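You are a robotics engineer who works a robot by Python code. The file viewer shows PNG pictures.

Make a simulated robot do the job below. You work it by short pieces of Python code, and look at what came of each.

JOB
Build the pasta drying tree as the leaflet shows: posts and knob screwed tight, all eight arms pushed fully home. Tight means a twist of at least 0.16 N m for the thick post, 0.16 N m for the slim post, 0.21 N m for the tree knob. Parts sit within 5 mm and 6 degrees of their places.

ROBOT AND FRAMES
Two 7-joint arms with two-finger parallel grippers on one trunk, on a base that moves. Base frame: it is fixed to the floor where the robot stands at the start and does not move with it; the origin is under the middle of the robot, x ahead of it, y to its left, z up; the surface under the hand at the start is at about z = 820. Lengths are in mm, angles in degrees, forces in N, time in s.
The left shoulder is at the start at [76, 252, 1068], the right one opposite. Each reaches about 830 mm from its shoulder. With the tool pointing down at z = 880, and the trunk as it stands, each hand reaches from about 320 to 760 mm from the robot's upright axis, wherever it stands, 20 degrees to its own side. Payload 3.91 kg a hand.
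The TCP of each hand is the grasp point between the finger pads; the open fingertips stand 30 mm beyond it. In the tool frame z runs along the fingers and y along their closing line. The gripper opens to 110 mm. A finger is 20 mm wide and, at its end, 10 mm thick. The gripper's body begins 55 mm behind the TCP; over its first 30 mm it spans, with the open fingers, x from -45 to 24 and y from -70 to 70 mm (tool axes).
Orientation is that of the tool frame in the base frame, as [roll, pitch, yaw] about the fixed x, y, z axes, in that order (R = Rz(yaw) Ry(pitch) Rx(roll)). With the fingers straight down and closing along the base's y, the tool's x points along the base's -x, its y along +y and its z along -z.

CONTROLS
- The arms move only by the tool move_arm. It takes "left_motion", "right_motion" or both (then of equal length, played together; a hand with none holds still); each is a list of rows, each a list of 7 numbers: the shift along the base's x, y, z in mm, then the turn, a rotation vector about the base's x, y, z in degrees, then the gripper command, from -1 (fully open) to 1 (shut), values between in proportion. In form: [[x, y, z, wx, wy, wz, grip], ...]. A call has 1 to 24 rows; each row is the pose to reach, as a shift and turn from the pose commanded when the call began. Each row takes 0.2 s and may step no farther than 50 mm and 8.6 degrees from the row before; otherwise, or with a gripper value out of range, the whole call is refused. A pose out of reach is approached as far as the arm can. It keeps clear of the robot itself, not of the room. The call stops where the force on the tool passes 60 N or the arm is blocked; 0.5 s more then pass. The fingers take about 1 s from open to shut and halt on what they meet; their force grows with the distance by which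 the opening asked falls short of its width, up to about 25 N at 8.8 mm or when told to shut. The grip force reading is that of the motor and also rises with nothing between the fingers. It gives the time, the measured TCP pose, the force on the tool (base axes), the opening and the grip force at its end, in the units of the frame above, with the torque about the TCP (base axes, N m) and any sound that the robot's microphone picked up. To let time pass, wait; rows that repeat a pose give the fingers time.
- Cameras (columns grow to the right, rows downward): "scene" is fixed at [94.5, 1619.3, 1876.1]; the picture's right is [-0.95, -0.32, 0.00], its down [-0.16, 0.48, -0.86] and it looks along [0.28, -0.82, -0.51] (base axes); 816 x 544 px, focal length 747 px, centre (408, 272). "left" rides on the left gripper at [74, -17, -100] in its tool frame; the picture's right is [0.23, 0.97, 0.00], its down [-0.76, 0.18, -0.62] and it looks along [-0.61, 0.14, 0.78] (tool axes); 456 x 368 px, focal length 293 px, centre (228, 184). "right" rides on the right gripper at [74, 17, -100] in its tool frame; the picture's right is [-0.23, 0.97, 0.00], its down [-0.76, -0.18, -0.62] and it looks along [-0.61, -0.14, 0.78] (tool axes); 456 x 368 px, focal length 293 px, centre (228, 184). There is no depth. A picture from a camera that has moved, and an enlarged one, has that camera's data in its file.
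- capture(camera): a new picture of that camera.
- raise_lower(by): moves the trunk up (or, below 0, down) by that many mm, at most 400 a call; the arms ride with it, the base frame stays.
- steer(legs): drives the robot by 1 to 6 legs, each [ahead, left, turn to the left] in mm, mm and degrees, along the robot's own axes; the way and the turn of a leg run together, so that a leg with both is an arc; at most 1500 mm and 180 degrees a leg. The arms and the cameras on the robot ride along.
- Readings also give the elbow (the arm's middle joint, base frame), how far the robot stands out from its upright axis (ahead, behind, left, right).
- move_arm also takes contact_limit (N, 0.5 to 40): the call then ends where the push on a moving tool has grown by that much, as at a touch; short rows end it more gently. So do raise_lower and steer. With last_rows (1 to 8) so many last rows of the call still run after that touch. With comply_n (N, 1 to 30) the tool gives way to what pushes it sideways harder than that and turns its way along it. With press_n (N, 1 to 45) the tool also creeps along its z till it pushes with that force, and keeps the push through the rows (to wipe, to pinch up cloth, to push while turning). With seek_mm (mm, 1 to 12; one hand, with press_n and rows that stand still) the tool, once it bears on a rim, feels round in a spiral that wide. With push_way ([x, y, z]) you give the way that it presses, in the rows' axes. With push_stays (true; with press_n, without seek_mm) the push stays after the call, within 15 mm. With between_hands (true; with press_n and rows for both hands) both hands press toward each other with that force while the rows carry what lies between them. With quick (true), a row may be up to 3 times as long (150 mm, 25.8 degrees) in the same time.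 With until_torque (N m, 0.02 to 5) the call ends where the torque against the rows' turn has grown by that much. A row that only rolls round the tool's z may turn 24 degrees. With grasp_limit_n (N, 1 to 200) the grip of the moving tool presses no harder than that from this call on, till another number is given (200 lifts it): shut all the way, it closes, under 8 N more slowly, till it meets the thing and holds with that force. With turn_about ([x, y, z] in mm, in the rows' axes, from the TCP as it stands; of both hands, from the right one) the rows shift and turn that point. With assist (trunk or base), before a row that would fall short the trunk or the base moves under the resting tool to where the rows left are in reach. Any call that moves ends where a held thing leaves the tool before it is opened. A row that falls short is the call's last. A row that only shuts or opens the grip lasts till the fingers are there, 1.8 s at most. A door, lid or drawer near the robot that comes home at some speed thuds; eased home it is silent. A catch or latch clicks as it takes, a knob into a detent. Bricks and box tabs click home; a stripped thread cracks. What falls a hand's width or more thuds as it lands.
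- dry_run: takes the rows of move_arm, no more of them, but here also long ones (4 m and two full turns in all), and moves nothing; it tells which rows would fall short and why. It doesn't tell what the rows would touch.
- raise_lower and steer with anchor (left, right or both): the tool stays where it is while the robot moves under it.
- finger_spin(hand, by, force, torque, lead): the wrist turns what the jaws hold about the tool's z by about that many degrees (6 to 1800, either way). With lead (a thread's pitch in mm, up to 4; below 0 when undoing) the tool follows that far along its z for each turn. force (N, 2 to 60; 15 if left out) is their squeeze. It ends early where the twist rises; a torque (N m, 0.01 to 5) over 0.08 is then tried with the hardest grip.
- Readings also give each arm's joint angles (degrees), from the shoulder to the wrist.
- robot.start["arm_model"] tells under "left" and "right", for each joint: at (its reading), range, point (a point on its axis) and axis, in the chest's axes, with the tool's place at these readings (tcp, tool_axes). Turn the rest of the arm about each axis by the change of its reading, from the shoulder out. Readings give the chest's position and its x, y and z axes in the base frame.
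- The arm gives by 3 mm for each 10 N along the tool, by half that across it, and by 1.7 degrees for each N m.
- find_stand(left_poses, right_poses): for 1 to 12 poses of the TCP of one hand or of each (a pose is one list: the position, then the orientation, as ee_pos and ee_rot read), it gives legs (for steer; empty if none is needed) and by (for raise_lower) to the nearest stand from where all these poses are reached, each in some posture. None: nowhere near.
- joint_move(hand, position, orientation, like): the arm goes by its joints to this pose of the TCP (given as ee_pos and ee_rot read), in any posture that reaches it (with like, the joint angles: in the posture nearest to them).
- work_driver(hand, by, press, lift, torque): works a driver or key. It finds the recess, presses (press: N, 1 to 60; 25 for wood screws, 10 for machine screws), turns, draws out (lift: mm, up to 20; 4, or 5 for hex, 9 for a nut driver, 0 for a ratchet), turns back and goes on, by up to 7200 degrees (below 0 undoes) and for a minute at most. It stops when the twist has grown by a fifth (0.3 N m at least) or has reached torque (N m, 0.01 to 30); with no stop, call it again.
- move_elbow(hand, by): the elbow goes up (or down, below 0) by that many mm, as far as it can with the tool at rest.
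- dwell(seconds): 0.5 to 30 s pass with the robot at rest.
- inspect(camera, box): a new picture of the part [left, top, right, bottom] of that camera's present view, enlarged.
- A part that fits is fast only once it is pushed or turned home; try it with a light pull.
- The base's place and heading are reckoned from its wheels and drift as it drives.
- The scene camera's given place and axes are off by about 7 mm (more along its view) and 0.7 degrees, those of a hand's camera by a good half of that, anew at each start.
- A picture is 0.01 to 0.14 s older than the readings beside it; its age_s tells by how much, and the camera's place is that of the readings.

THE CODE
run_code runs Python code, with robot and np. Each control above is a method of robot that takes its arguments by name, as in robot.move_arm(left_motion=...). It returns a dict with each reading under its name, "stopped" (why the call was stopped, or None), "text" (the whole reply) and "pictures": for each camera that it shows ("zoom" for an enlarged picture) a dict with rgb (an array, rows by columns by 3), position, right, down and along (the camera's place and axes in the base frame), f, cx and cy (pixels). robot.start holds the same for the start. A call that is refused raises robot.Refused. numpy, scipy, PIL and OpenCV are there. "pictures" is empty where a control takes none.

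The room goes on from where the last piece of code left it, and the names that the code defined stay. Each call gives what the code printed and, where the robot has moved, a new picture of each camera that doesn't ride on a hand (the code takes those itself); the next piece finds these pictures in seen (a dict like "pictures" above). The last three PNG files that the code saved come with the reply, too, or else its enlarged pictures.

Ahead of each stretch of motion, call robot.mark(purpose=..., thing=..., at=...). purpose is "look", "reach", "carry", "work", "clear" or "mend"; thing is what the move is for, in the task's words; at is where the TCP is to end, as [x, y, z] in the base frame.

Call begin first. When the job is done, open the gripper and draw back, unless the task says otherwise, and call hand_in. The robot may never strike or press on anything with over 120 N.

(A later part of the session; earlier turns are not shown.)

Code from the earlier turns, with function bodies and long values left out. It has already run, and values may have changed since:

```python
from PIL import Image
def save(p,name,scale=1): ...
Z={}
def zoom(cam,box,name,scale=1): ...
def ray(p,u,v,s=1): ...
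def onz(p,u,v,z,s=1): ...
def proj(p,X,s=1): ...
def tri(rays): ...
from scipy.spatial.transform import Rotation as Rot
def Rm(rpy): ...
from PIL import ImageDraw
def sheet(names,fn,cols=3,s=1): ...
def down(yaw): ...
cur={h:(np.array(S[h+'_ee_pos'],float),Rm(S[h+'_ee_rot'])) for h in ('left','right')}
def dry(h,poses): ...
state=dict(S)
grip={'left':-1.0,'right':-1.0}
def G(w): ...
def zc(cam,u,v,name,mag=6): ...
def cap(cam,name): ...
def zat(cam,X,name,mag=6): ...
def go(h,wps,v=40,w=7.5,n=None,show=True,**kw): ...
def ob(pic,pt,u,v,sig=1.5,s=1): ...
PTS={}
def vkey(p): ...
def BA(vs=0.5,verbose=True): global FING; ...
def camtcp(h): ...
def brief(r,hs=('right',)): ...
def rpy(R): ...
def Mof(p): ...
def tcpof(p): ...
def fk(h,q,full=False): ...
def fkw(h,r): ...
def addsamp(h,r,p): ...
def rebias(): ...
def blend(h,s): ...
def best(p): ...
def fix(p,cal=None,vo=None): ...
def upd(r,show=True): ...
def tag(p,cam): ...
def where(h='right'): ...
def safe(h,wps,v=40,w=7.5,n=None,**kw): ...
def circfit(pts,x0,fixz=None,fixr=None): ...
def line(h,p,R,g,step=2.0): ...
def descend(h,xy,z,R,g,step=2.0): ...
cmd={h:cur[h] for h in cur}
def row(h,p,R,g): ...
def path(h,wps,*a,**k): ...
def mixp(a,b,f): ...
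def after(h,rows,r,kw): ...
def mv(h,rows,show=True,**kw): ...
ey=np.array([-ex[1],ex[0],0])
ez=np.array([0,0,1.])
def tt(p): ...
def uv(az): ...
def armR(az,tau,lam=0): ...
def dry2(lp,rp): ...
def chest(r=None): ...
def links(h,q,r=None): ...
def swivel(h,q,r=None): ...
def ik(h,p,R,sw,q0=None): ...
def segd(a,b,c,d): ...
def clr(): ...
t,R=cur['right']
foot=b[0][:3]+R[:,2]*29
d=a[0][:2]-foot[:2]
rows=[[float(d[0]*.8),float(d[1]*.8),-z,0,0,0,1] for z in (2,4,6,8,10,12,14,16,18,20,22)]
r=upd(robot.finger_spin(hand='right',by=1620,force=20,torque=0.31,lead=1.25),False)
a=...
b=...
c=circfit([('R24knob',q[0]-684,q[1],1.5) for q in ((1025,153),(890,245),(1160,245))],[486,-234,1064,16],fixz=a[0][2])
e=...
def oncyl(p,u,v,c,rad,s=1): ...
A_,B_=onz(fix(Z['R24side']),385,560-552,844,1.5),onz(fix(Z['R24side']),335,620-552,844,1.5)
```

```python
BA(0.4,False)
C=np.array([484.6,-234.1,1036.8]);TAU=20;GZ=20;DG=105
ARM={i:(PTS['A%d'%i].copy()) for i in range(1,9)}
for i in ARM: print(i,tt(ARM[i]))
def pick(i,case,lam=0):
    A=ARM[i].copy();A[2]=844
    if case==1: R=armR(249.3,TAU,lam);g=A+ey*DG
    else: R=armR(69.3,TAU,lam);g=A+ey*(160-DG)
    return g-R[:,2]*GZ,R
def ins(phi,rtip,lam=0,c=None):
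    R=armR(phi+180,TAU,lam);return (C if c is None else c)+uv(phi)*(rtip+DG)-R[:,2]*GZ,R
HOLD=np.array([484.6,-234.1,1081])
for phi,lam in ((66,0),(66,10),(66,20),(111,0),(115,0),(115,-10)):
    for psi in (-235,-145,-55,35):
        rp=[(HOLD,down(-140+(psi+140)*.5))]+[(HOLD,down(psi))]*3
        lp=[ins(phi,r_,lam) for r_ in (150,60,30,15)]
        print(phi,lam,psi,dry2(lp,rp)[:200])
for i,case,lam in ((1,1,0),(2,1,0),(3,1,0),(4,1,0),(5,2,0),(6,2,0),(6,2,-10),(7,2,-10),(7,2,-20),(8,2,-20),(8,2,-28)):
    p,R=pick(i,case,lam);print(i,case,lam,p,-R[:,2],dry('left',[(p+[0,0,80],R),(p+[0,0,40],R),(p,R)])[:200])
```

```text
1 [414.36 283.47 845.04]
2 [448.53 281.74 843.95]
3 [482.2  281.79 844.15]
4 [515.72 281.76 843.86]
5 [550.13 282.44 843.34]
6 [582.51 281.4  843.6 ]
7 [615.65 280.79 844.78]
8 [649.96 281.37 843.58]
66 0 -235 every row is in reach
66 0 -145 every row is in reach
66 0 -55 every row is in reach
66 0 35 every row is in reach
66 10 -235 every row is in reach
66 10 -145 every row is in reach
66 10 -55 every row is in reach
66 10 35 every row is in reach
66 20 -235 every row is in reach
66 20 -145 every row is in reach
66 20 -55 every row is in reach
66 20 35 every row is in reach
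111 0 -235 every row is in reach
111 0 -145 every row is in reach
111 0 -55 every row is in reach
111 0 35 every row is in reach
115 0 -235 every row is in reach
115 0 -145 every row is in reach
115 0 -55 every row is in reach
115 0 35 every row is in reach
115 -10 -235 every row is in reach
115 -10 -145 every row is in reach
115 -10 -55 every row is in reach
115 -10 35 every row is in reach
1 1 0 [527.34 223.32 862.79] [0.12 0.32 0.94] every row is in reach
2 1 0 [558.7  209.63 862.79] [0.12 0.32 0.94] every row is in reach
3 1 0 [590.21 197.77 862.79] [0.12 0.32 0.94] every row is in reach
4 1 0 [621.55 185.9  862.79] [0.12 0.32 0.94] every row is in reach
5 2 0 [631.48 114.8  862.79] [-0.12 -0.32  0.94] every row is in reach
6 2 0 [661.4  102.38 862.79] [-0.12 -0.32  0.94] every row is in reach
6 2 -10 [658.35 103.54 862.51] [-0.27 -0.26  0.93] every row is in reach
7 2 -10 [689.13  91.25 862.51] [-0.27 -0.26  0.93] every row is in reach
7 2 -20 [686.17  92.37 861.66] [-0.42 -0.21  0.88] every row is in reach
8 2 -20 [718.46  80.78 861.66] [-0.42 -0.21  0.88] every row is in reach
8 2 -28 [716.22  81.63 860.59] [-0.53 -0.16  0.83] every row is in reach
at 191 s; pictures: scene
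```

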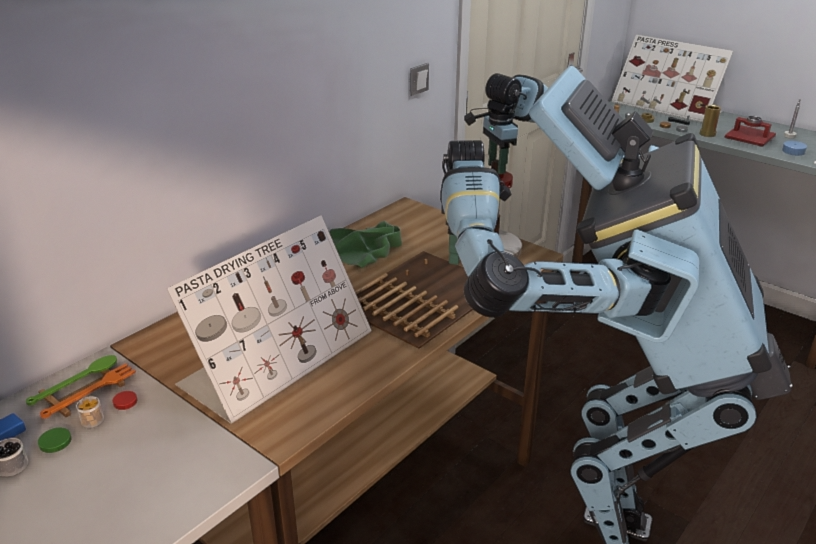

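```python
def mv2(L,Rr,show=False,**kw):
    t=robot.dry_run(left_motion=L,right_motion=Rr)['text']
    if 'every row is in reach' not in t: print('DRY:',t);raise SystemExit
    r=upd(robot.move_arm(left_motion=L,right_motion=Rr,**kw),show);after('left',L,r,kw);after('right',Rr,r,kw);brief(r,('left','right'));where('left');where('right');return r
p,R=pick(1,1)
robot.mark(purpose='reach',thing='first arm, and hub to steady it',at=[float(x) for x in p])
L=path('left',[(p+[-8,0,85],Rot.from_matrix([R,cmd['left'][1]]).mean([.85,.15]).as_matrix(),G(35)),(p+[0,0,45],R,G(24))],n=17)
Rr=path('right',[(HOLD+[0,0,15],down(-170),G(56)),(HOLD,down(-235),G(54))],n=17)
r=mv2(L,Rr)
cap('left','L2');save(Z['L2'],'a.png',2)
zat('left',PTS['B1'],'L2b1');zat('left',PTS['B2'],'L2b2');zat('left',PTS['B3'],'L2b3');zat('left',PTS['A2'],'L2a2');zat('left',PTS['A4'],'L2a4');zat('left',PTS['A1'],'L2a1');sheet(['L2b1','L2b2','L2b3','L2a2','L2a4','L2a1'],'b.png')
for n in ('B1','B2','B3','A2','A4','A1'): print(n,proj(fix(Z['L2'+n.lower()]),PTS[n]))
p=zat('scene',C,'S25');save(p,'c.png',1.5)
```

```text
t: 194.7
left_ee_pos: [528.4, 222.0, 907.3]
left_ee_rot: [-179.9, 20.0, 69.4]
left_ft_force: [0.6, 0.1, -0.1]
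left_ft_torque: [0.01, 0.0, 0.0]
left_grip_width: 23.8
left_grasp_force: 0.1
left_joint angles: [113.2, 48.1, -74.8, 95.2, 103.1, -90.5, -63.2]
right_ee_pos: [484.5, -233.6, 1079.8]
right_ee_rot: [-180.0, 0.1, -55.1]
right_ft_force: [-0.5, 0.6, 0.0]
right_ft_torque: [-0.01, -0.02, -0.04]
right_grip_width: 53.8
right_grasp_force: 0.1
right_joint angles: [150.8, 45.4, -93.5, 100.4, -66.7, 102.9, 112.2]
left joints allow a turn about the tool's z of: [110.0, -240.0]
right joints allow a turn about the tool's z of: [60.0, -280.0]
left [527.12 222.05 907.2 ] [-179.82   19.99   69.41]
right [ 483.95 -233.24 1080.77] [179.99   0.04 -55.09]
B1 [ 146.63 -117.19]
B2 [158.6   38.72]
B3 [162.57 169.87]
A2 [186.15 192.98]
A4 [191.75 191.26]
A1 [182.42 194.06]
at 195 s; pictures: scene, a.png, b.png, c.png
```

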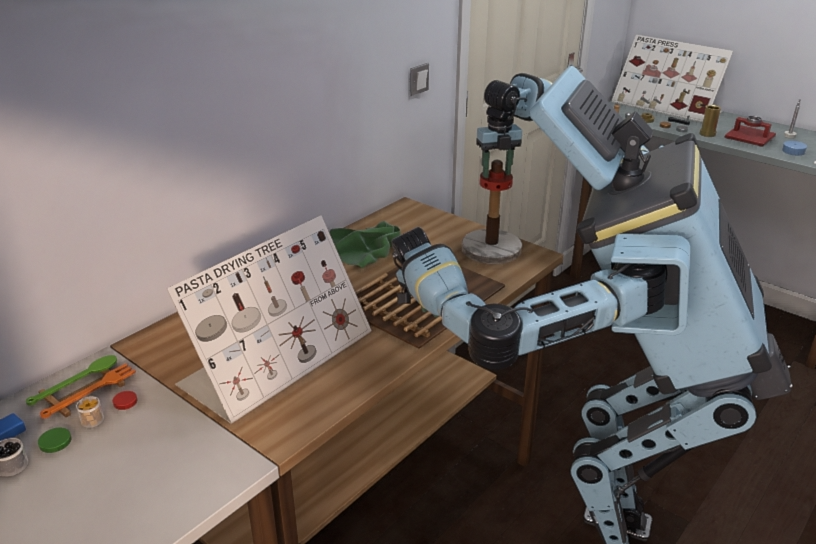

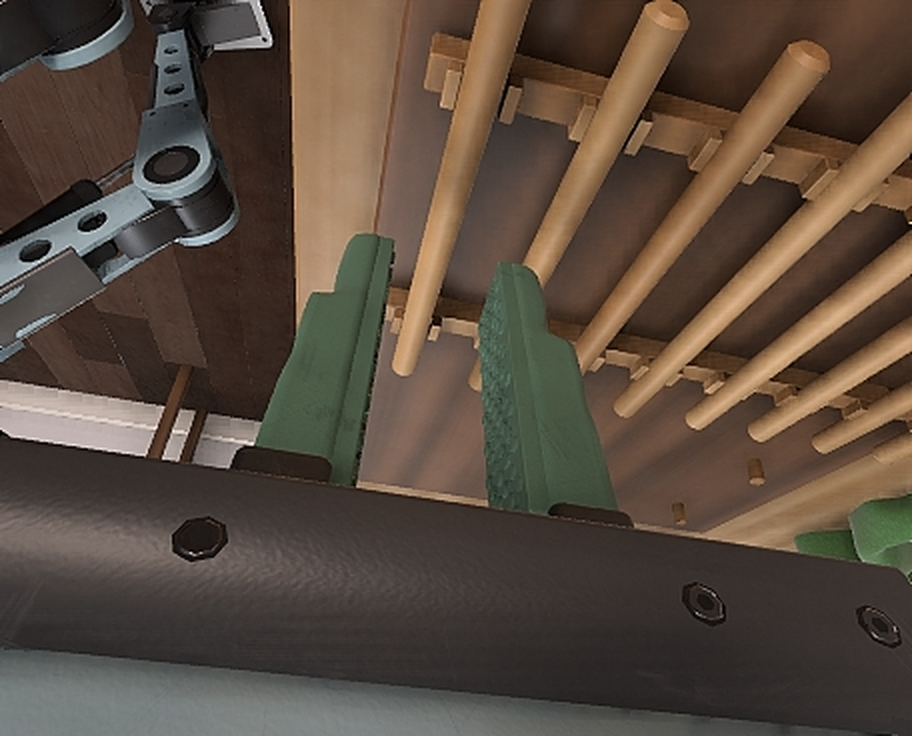

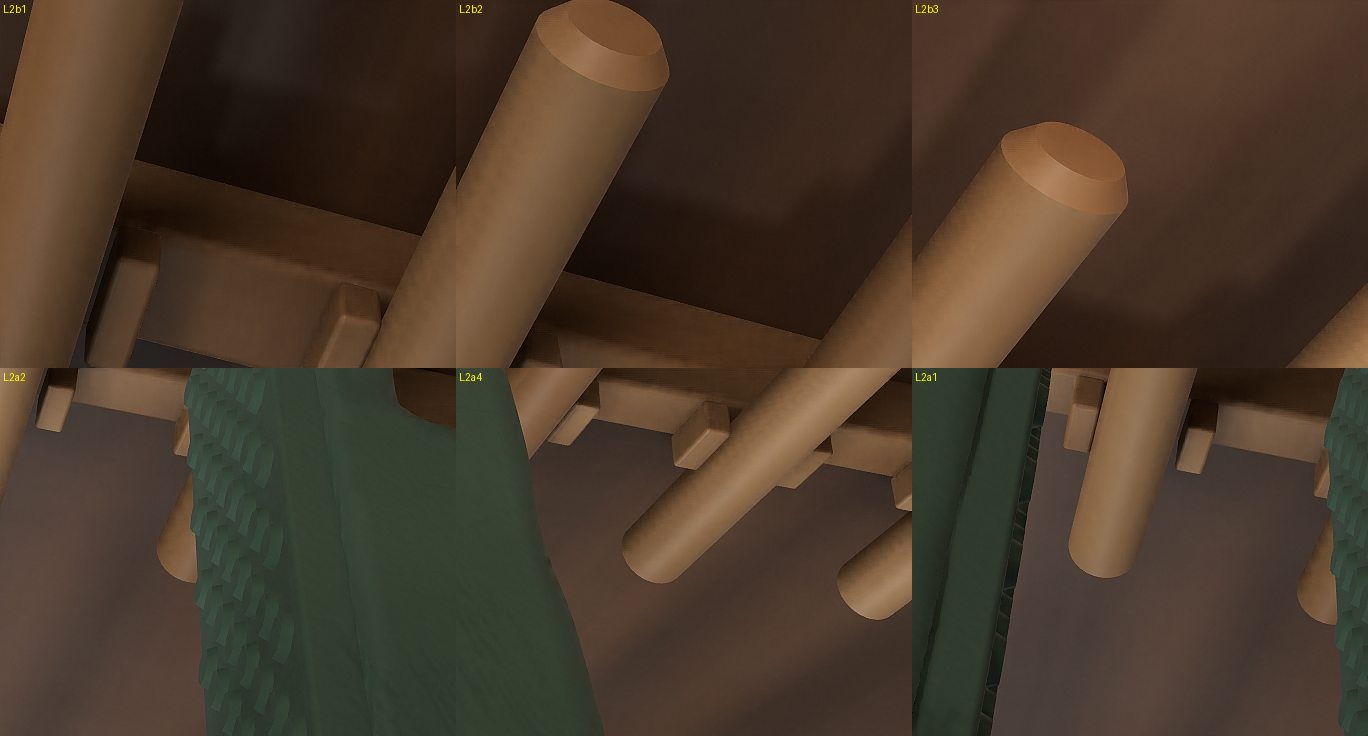

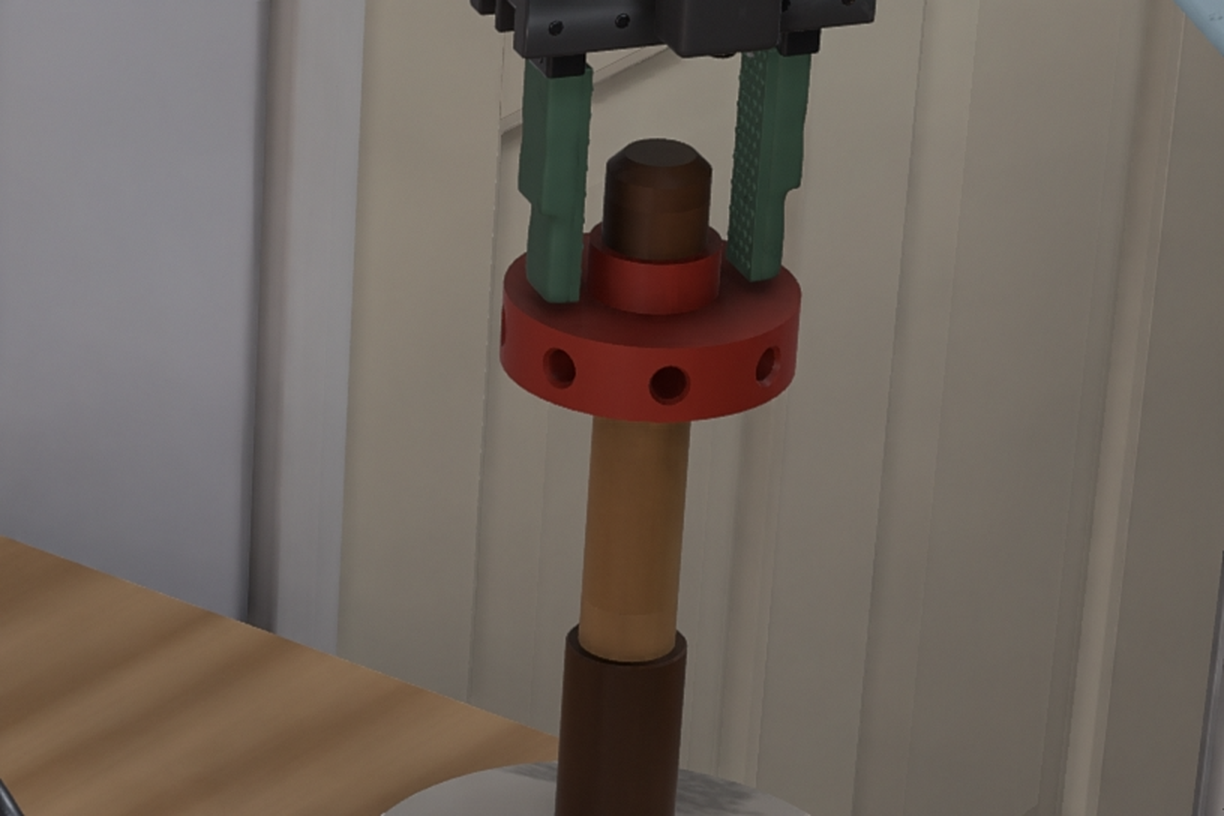

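```python
ob('L2b2','B2',159,27,2);ob('L2b3','B3',168,151,2);ob('L2a4','A4',194,190,3);ob('L2a1','A1',189,187,3)
ob('S25','Tknob',662,153,1,1.5);ob('R24knob','Tknob',*proj(fix(Z['R24knob']),b[0][:3]),1.5)
BA(0.5)
for q in ((559,368),(669,384),(767,366)): print(oncyl(fix(Z['S25']),*q,C,44.6,1.5))
print([tt(PTS[k]) for k in ('A1','B1','A2','B2')])
```

```text
cost 17.441759126156416 113
scene [-0.85  3.28  0.82 -0.66 -0.28 -0.17] [4.96 5.57 3.95 0.17 0.15 0.14]
left [ 3.49 -1.    3.77  0.14  0.25  0.22] [0.5  0.68 0.96 0.12 0.15 0.1 ]
right [3.33 0.13 3.04 0.16 0.12 0.23] [0.3  0.66 0.9  0.09 0.08 0.08]
[-0.1   0.89 -0.16] [array([-0.04,  0.26, -0.03]), array([-0.01, -0.07,  0.23]), array([-0.29, -0.08,  0.04]), array([0.22, 0.18, 0.16]), array([0.15, 0.52, 0.1 ]), array([ 0.3 , -0.18, -0.01]), array([ 0.18, -0.23, -0.1 ]), array([0.18, 0.15, 0.29]), array([-0.06,  0.  , -0.04]), array([-0.08, -0.05,  0.07]), array([-0.1 , -0.15,  0.39]), array([-0.12, -0.14,  0.02]), array([-0.21,  0.28, -0.63]), array([-0.02, -0.09,  0.18]), array([ 0.  ,  0.05, -0.67])]
A1 [488.28 118.7  843.85] [0.41 0.47 1.04]
A2 [519.43 105.01 843.03] [0.49 0.49 1.16]
A3 [550.94  93.15 843.22] [0.5  0.5  1.16]
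A4 [582.09  81.07 843.34] [0.43 0.52 1.05]
A5 [614.69  69.7  842.4 ] [0.71 1.59 3.78]
A6 [644.54  57.2  842.85] [0.66 0.73 1.85]
A7 [675.33  44.96 843.96] [0.82 0.59 1.67]
A8 [707.6   33.38 842.73] [0.86 0.61 1.57]
B1 [545.53 267.5  842.8 ] [0.59 0.67 1.13]
B2 [576.04 254.37 843.06] [0.48 0.63 1.11]
B3 [607.35 242.37 842.92] [0.56 0.68 1.12]
B4 [638.66 230.75 843.62] [0.67 0.74 1.17]
B5 [671.37 219.29 843.37] [0.63 0.68 1.13]
B6 [701.81 206.87 843.41] [0.77 0.83 1.25]
Tknob [ 483.85 -234.33 1091.13] [0.64 0.69 1.33]
bstud [ 486.92 -234.09  853.59] [1.   0.78 3.05]
h113 [528.88   7.29 839.92] [0.65 1.15 1.52]
h158 [505.07 -17.73 839.06] [0.51 0.53 1.14]
h203 [506.17 -52.13 839.21] [0.67 0.75 1.74]
h248 [531.22 -75.38 838.71] [0.84 0.75 1.9 ]
h68 [562.74   8.39 839.54] [0.7  1.15 1.5 ]
hubtop [547.2  -33.61 866.84] [0.41 0.44 1.11]
knob [505.58  72.74 855.83] [0.4  0.43 1.02]
matB [531.96 287.58 824.99] [1.01 1.01 1.73]
matfar [ 663.74 -147.78  826.32] [1.11 0.86 2.21]
srod [634.59 -83.47 974.95] [0.4 0.4 1.1]
stop [634.63 -83.63 921.95] [0.45 0.41 1.13]
tstud [663.41  -8.63 926.77] [0.43 0.38 1.08]
ttop [663.18  -8.42 912.17] [0.49 0.45 1.11]
(array([ 502.29, -193.16, 1035.69]), np.float64(66.63442060735754))
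(array([ 468.37, -192.56, 1035.77]), np.float64(111.3425395010225))
(array([ 443.76, -216.19, 1035.19]), np.float64(156.31747346988683))
[array([414.8 , 283.63, 843.85]), array([415.76, 443.07, 842.8 ]), array([448.78, 281.84, 843.03]), array([448.94, 441.56, 843.06])]
at 195 s; pictures: none, as the robot has not moved
```

```python
ZA=843.2
def armline(i):
    A=PTS['A%d'%i].copy();A[2]=ZA
    if 'B%d'%i in PTS:
        B=PTS['B%d'%i].copy();B[2]=ZA;m=(A+B)/2;d=(B-A)/np.linalg.norm(B-A);return m-80*d,d
    return A,ey.copy()
def azof(d): return np.degrees(np.arctan2(d[1],d[0]))
def pick(i,case,lam=0):
    A,d=armline(i)
    if case==1: R=armR(azof(d)+180,TAU,lam);g=A+d*DG
    else: R=armR(azof(d),TAU,lam);g=A+d*(160-DG)
    return g-R[:,2]*GZ,R
p,R=pick(1,1)
L=path('left',[(p,R,G(22))],v=20);L+=[L[-1],L[-1][:6]+[1]]
Rr=[[0,0,0,0,0,0,G(48)]]*(len(L)-1)+[[0,0,0,0,0,0,1]]
r=mv2(L,Rr)
def held(i,case):
    A,d=armline(i);t,R=cur['left']
    tip,ax=(A,-d) if case==1 else (A+160*d,d)
    H=dict(tip=R.T@(tip-t),ax=R.T@ax);print('held',H);return H
H=held(1,1)
cap('left','L3');save(Z['L3'],'a.png',2)
```

```text
t: 196.9
left_ee_pos: [529.5, 223.1, 862.3]
left_ee_rot: [-179.8, 19.9, 69.0]
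left_ft_force: [-0.9, -0.1, 0.6]
left_mean force: [0.03, 0.05, -0.17]
left_ft_torque: [0.03, -0.02, 0.0]
left_grip_width: 9.0
left_grasp_force: 24.9
left_joint angles: [108.5, 47.9, -75.8, 94.5, 99.7, -86.7, -65.6]
right_ee_pos: [484.5, -233.7, 1079.8]
right_ee_rot: [-180.0, 0.1, -55.1]
right_ft_force: [-0.3, 0.3, 0.9]
right_mean force: [-0.03, -0.02, 0.18]
right_ft_torque: [-0.01, 0.02, -0.03]
right_grip_width: 39.4
right_grasp_force: 25.2
right_joint angles: [150.8, 45.4, -93.5, 100.4, -66.7, 102.9, 112.1]
left joints allow a turn about the tool's z of: [100.0, -240.0]
right joints allow a turn about the tool's z of: [60.0, -280.0]
left [528.58 222.58 861.97] [-179.8    19.97   69.05]
right [ 483.98 -233.3  1080.76] [179.99   0.04 -55.06]
held {'tip': array([-98.58,  -0.29,  55.79]), 'ax': array([-0.94, -0.  ,  0.34])}
at 197 s; pictures: scene, a.png
```

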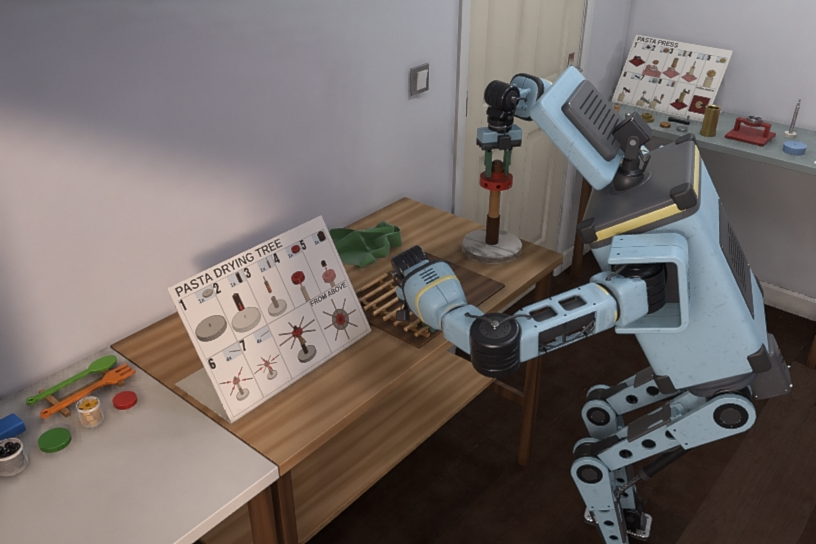

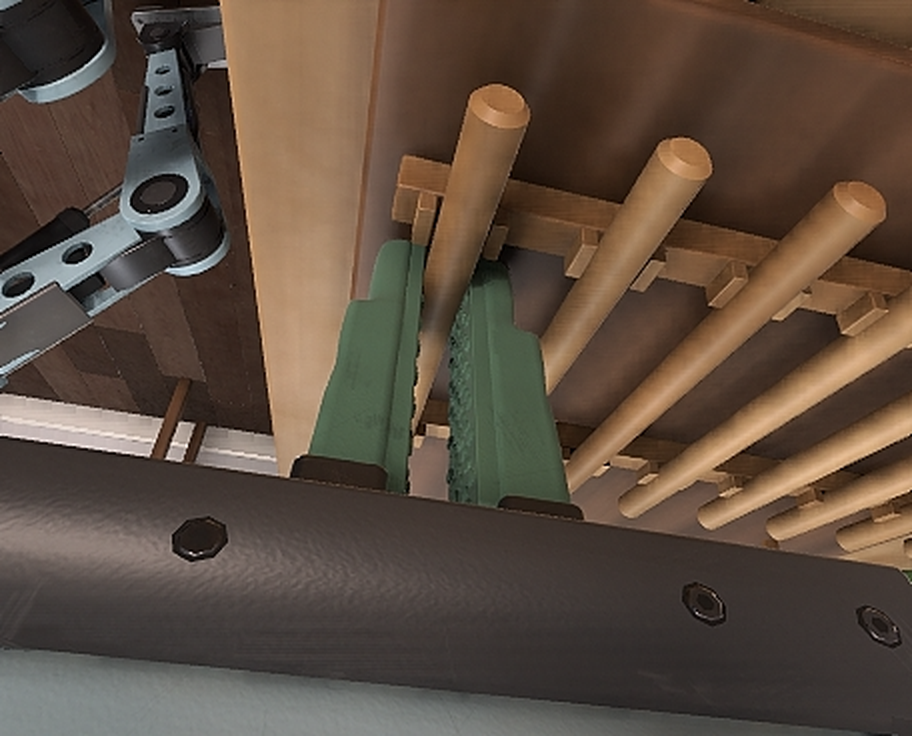

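```python
zc('left',250,55,'tail0');zat('left',PTS['B2'],'L3b2');zat('left',PTS['B3'],'L3b3')
def inspose(phi,rtip,lam=0,c=None,H_=None):
    H_=H_ or H;R=armR(phi+180,TAU,lam)
    ax=R@H_['ax'];want=-uv(phi);R=Rot.from_rotvec(np.cross(ax,want)).as_matrix()@R
    return (C if c is None else c)+uv(phi)*rtip-R@H_['tip'],R
H['tip'][1]=0;H['ax'][1]=0
C=np.array([484.2,-234.0,1035.6]);PHI=66.4;LAM=10
p1,R1=inspose(PHI,57,LAM);p0,R0_=cmd['left']
robot.mark(purpose='carry',thing='first arm',at=[float(x) for x in p1])
r=safe('left',[(p0+[0,0,30],R0_,1),(p0*0.5+p1*0.5+[10,45,45],mixp((p0,R0_),(p1,R1),0.6)[1],1),(p1+uv(PHI)*40,R1,1),(p1,R1,1)],v=38)
def look(k,phi):
    cap('left','Lk');zc('left',250,55,'tail');zat('scene',C+uv(phi)*55,'Sk');cap('right','Rk');zat('left',C+uv(phi)*30,'Lh',2.5)
    for n in ('Lk','tail','Sk','Rk','Lh'): Z[n+k]=Z[n]
    sheet(['Lk','Lh','Rk','tail0','tail'],'a.png');save(Z['Sk'],'b.png',1.5)
    t,R=cur['left'];tip=t+R@H['tip'];print('tip',tip,'r',(tip-C)@uv(phi),'side',(tip-C)@uv(phi+90),'dz',tip[2]-C[2],'scene tip',proj(fix(Z['Sk']),tip,1.5),'hole',proj(fix(Z['Sk']),C+uv(phi)*44.6,1.5))
look('1a',PHI)
sheet(['L3b2','L3b3'],'c.png',2)
```

```text
t: 199.7
left_ee_pos: [550.3, -76.2, 1056.5]
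left_ee_rot: [169.4, 19.7, 62.9]
left_ft_force: [-0.2, -0.5, 0.6]
left_ft_torque: [-0.04, 0.0, 0.02]
left_grip_width: 9.0
left_grasp_force: 25.0
left_joint angles: [131.2, 4.4, -73.6, 69.2, 100.9, -88.4, -47.4]
left joints allow a turn about the tool's z of: [120.0, -240.0]
left [ 549.04  -77.36 1056.47] [169.45  19.66  62.93]
tip [ 507.49 -181.1  1038.  ] r 57.79587422987187 side -0.16674698168991328 dz 2.3953460850543706 scene tip [649.03 311.31] hole [676.08 305.35]
at 200 s; pictures: scene, a.png, b.png, c.png
```

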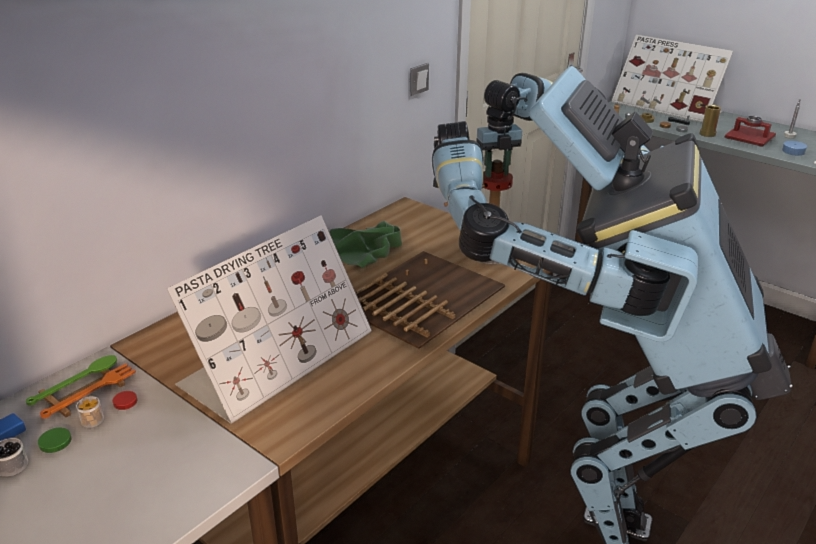

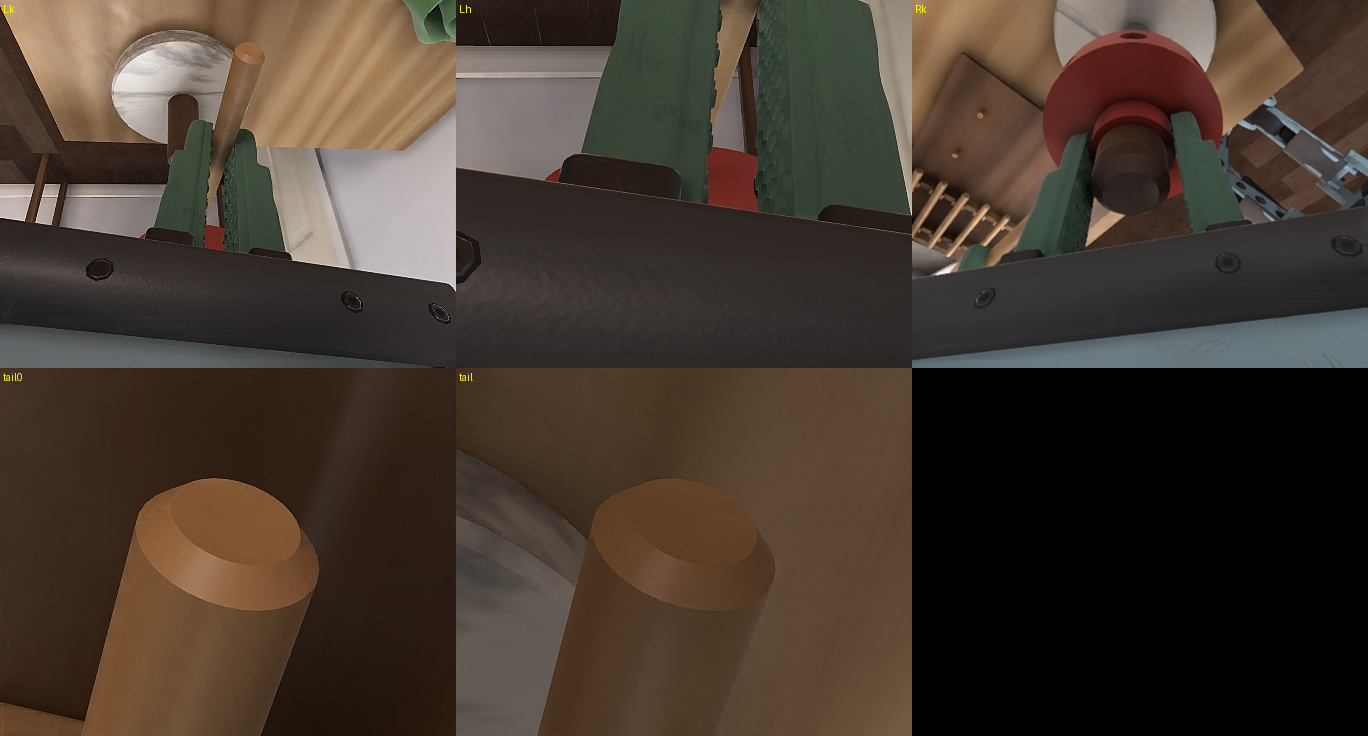

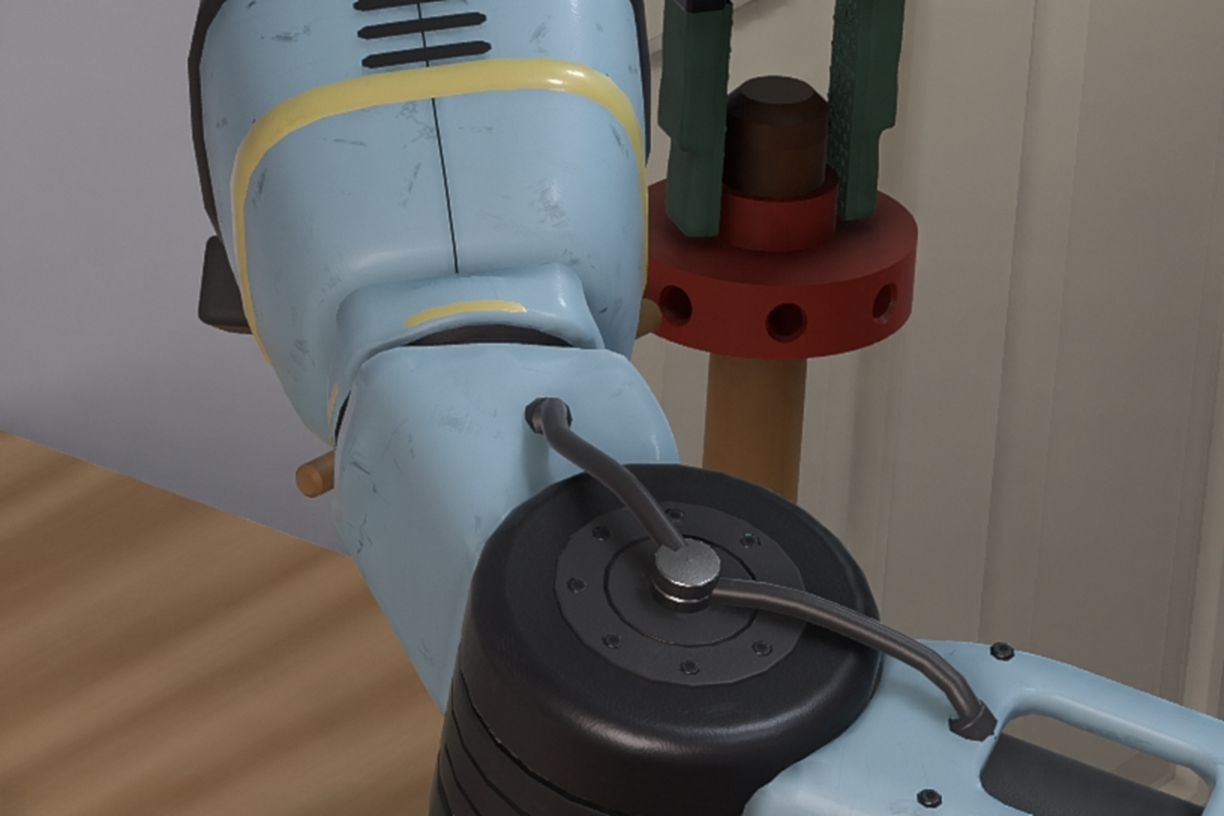

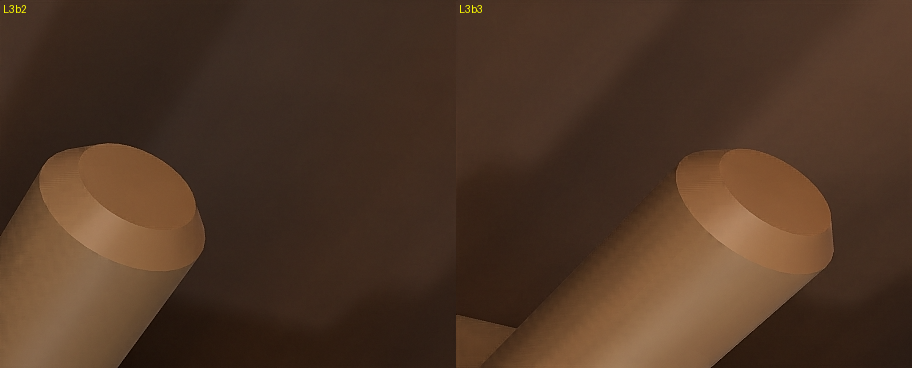

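```python
ob('L3b2','B2',138,186,2);ob('L3b3','B3',319,192,2)
def crop(p,X,half=60,k=4,gamma=0.6,draw=()):
    f=fix(p);u,v=proj(f,X);l,t=int(u-half),int(v-half*0.8)
    im=Image.fromarray((255*(p['rgb']/255.)**gamma).astype(np.uint8)).crop((l,t,l+2*half,t+int(1.6*half)));im=im.resize((int(im.width*k),int(im.height*k)),Image.BICUBIC);d=ImageDraw.Draw(im)
    for pts,col in draw:
        q=(proj(f,pts)-(l,t))*k
        for x,y in q: d.ellipse([x-1,y-1,x+.5,y+.5],fill=col)
    return im
def ring(c,n,rad,m=24):
    n=n/np.linalg.norm(n);a=np.cross(n,[0.01,0,1]);a/=np.linalg.norm(a);b=np.cross(n,a);th=np.linspace(0,2*np.pi,m,endpoint=False)[:,None];return c+rad*(a*np.cos(th)+b*np.sin(th))
def sil(p,a,b,rad=5,m=30):
    o=fix(p)['position'];n=np.cross(b-a,a-o);n/=np.linalg.norm(n);s=np.linspace(0,1,m)[:,None];L=a+(b-a)*s;return np.r_[L+n*rad,L-n*rad]
def hcat(ims,fn):
    out=Image.new('RGB',(sum(i.width for i in ims),max(i.height for i in ims)));x=0
    for i in ims: out.paste(i,(x,0));x+=i.width
    out.save(fn)
def overlay(phi):
    t,R=cur['left'];tip=t+R@H['tip'];rt=(tip-C)@uv(phi);u=uv(phi);p=Z['Sk']
    dr=[(ring(C+u*44.6,u,6.2),(0,255,255)),(ring(C+u*(rt+1.5),u,5),(0,255,0)),(ring(C+u*(rt+160),u,3.5),(0,255,0)),(sil(p,C+u*(rt+1.5),C+u*(rt+158.5)),(0,255,0))]
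    hcat([crop(p,C+u*50,45,7,draw=dr),crop(p,C+u*(rt+155),45,7,draw=dr)],'b.png')
    p=zat('right',C+u*80,'Rz',2.5)
    crop(p,C+u*80,200,2,0.8,[(sil(p,C+u*(rt+1.5),C+u*(rt+158.5)),(0,255,0)),(ring(C+[0,0,12],ez,44.6,60),(0,255,255))]).save('c.png')
overlay(PHI)
```

```text
at 200 s; pictures: b.png, c.png
```

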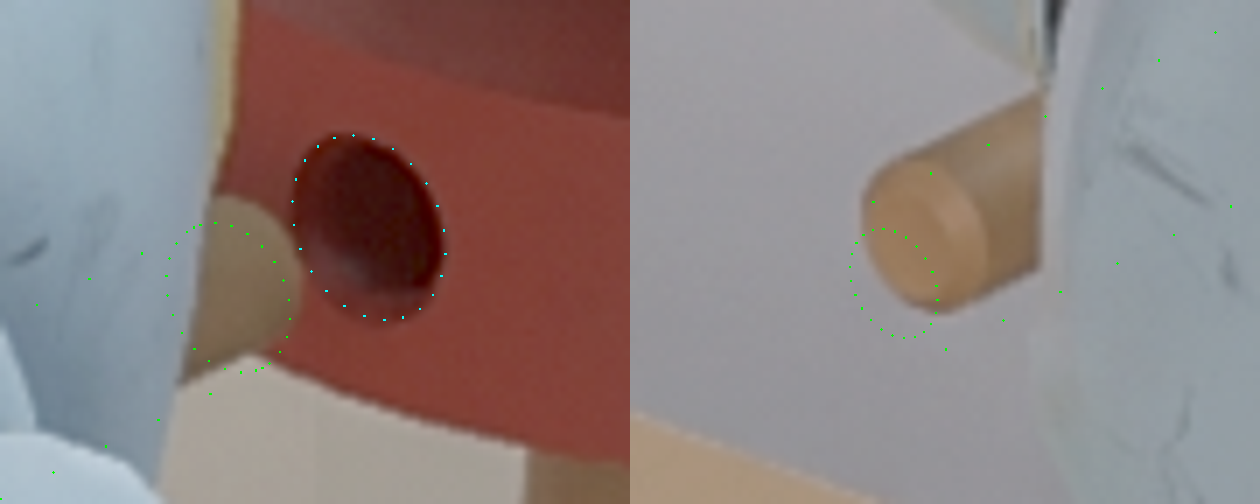

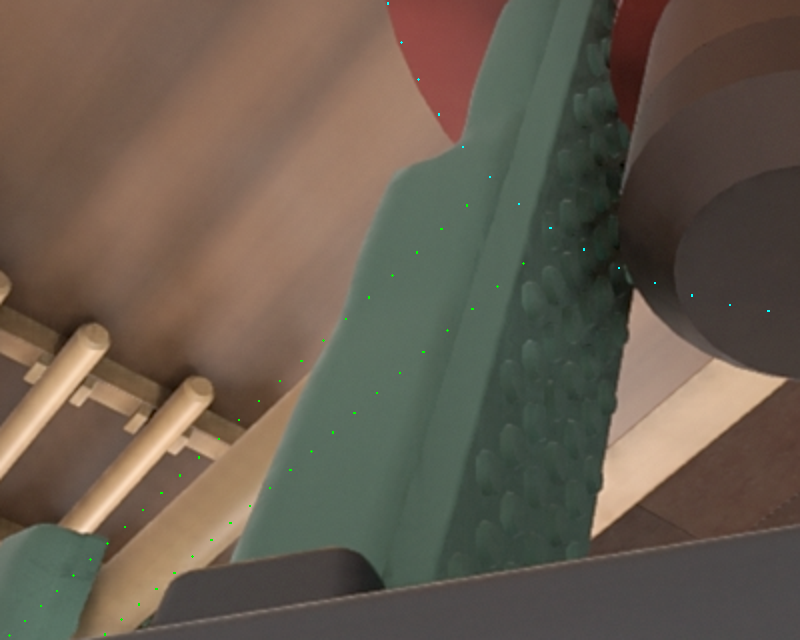

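```python
def tipinfo(phi):
    t,R=cur['left'];tip=t+R@H['tip'];o=((tip-C)@uv(phi),(tip-C)@uv(phi+90),tip[2]-C[2]);print('tip r,side,dz',np.array(o));return o
def slide(phi,dside,dz,dist,**kw):
    c=uv(phi+90)*dside+ez*dz;ds=[3,7]+list(np.arange(10,dist+.1,2.5))
    rows=[[*map(float,c-uv(phi)*s),0,0,0,1] for s in ds]
    r=mv('left',rows,False,**kw);brief(r,('left','right'));tipinfo(phi);where('right');return r
robot.mark(purpose='work',thing='first arm',at=[float(x) for x in inspose(PHI,25,LAM)[0]])
r=slide(PHI,-0.7,-1.8,37.5,contact_limit=8)
look('1b',PHI)
```

```text
t: 202.8
left_ee_pos: [535.9, -111.2, 1053.8]
left_ee_rot: [169.4, 19.8, 62.9]
left_ft_force: [-0.5, 0.7, 0.8]
left_ft_torque: [-0.01, -0.02, -0.05]
left_grip_width: 9.0
left_grasp_force: 25.2
left_joint angles: [131.2, -0.2, -73.6, 67.5, 99.6, -87.4, -44.8]
right_ee_pos: [484.5, -233.8, 1079.8]
right_ee_rot: [-180.0, 0.0, -55.1]
right_ft_force: [0.2, -0.1, -0.1]
right_ft_torque: [-0.12, -0.03, 0.01]
right_grip_width: 39.4
right_grasp_force: 24.9
right_joint angles: [151.9, 45.3, -94.9, 100.3, -66.1, 102.3, 111.8]
left joints allow a turn about the tool's z of: [120.0, -220.0]
tip r,side,dz [20.41 -1.01 -1.01]
right [ 483.77 -233.43 1080.54] [179.95   0.   -55.08]
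tip [ 493.3  -215.7  1034.59] r 20.410084320167474 side -1.0118442872669158 dz -1.006305702918553 scene tip [722.2  283.08] hole [676.08 305.35]
at 203 s; pictures: scene, a.png, b.png
```

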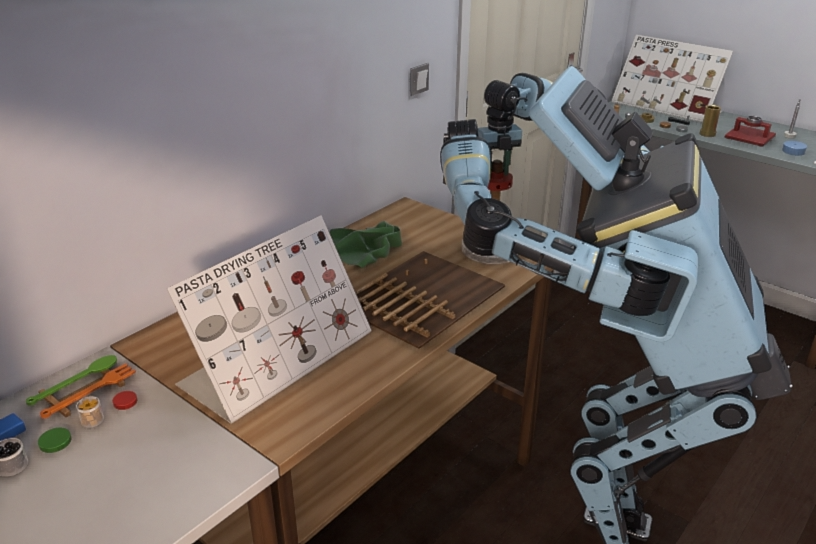

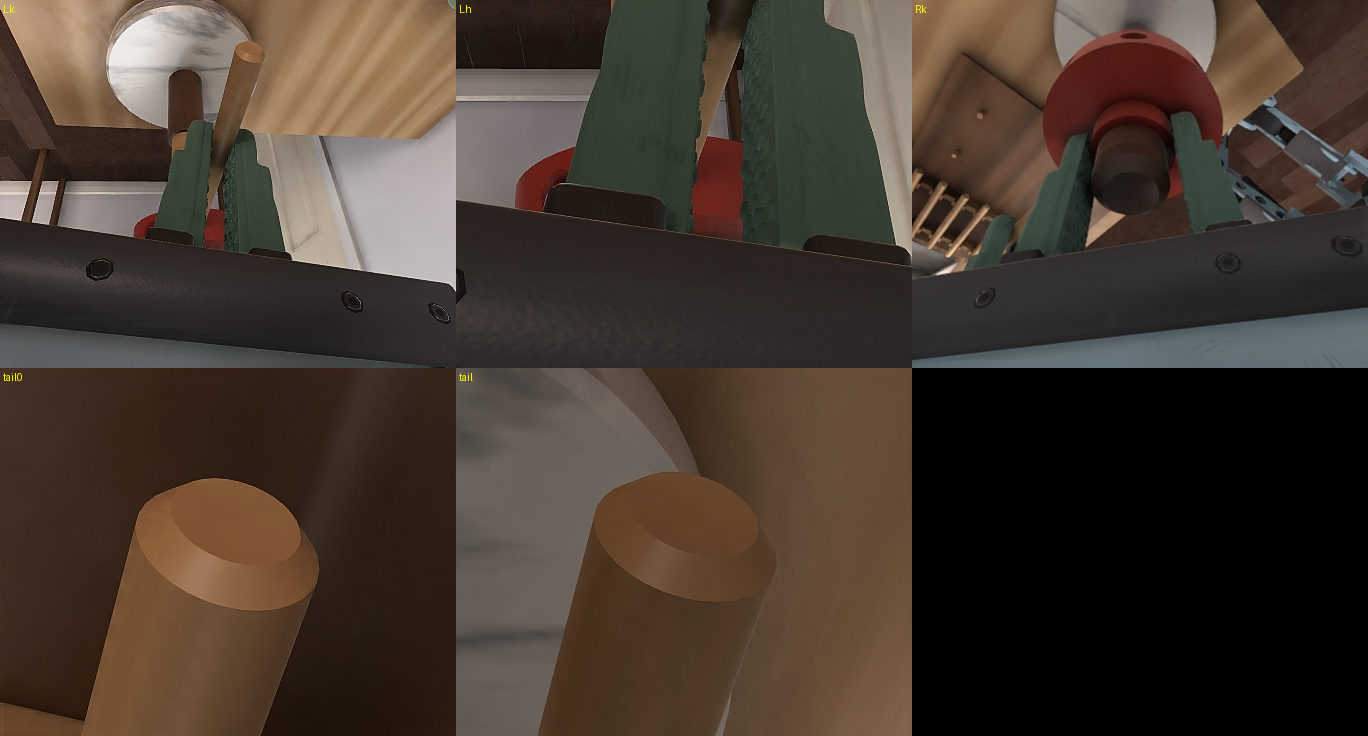

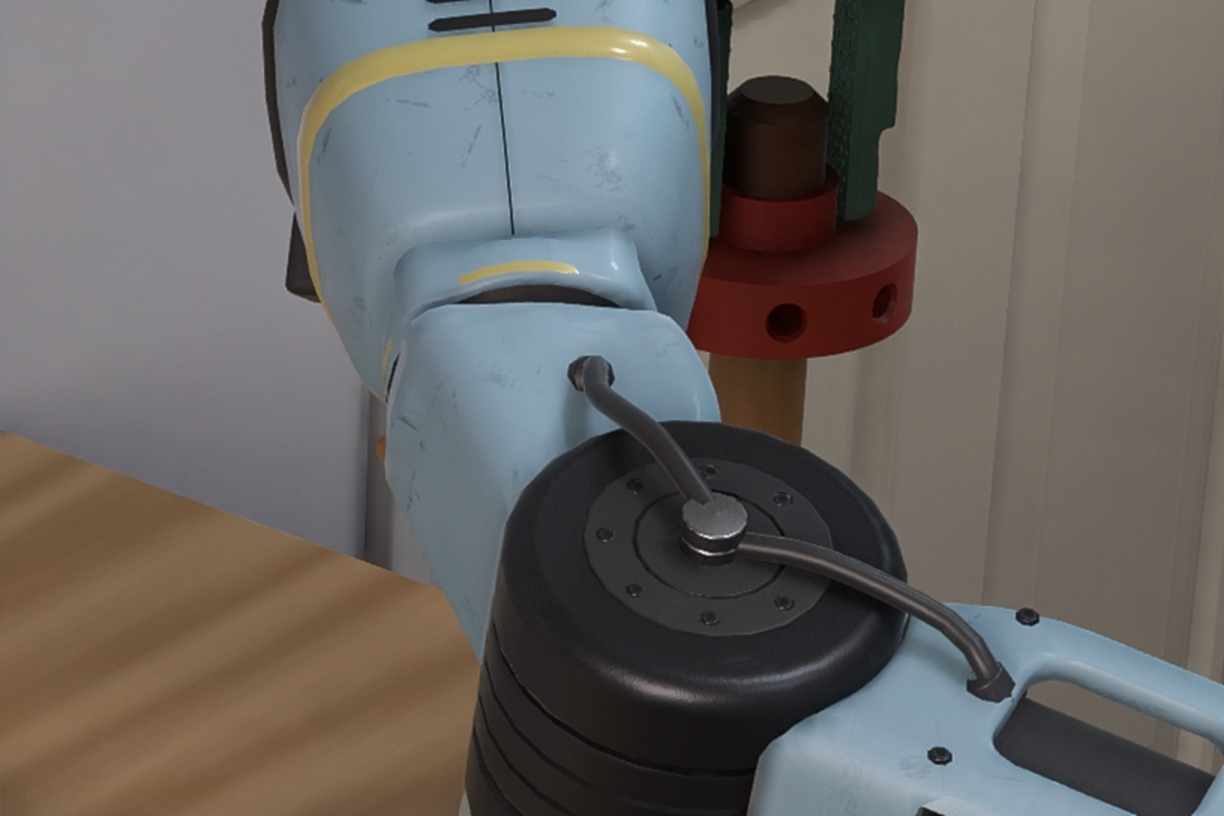

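```python
def press(phi,F,n=6,**kw):
    r=mv('left',[[0,0,0,0,0,0,1]]*n,False,press_n=F,push_way=[float(x) for x in -uv(phi)],**kw);brief(r,('left','right'));tipinfo(phi);where('right');return r
r=press(PHI,18,8)
look('1c',PHI)
```

```text
t: 204.7
left_ee_pos: [535.5, -114.0, 1054.2]
left_ee_rot: [169.6, 18.9, 63.3]
left_ft_force: [5.6, 16.8, 1.3]
left_mean force: [4.91, 14.22, 0.82]
left_ft_torque: [0.31, -0.13, -0.12]
left_grip_width: 9.0
left_grasp_force: 25.8
left_joint angles: [131.6, -1.1, -73.8, 66.8, 99.1, -87.9, -44.3]
right_ee_pos: [484.1, -235.2, 1080.9]
right_ee_rot: [-179.9, -0.3, -55.2]
right_ft_force: [-3.0, -7.8, 1.2]
right_mean force: [-2.54, -6.61, 0.29]
right_ft_torque: [-0.01, -0.1, 0.03]
right_grip_width: 39.4
right_grasp_force: 25.3
right_joint angles: [152.0, 45.6, -94.9, 100.5, -66.3, 102.4, 111.7]
left joints allow a turn about the tool's z of: [120.0, -220.0]
tip r,side,dz [18.79 -2.71 -2.14]
right [ 484.03 -234.58 1081.19] [-179.98   -0.28  -55.13]
tip [ 494.21 -217.87 1033.46] r 18.79043787320621 side -2.710941274036345 dz -2.138551324152104 scene tip [720.76 283.32] hole [676.08 305.35]
at 205 s; pictures: scene, a.png, b.png
```

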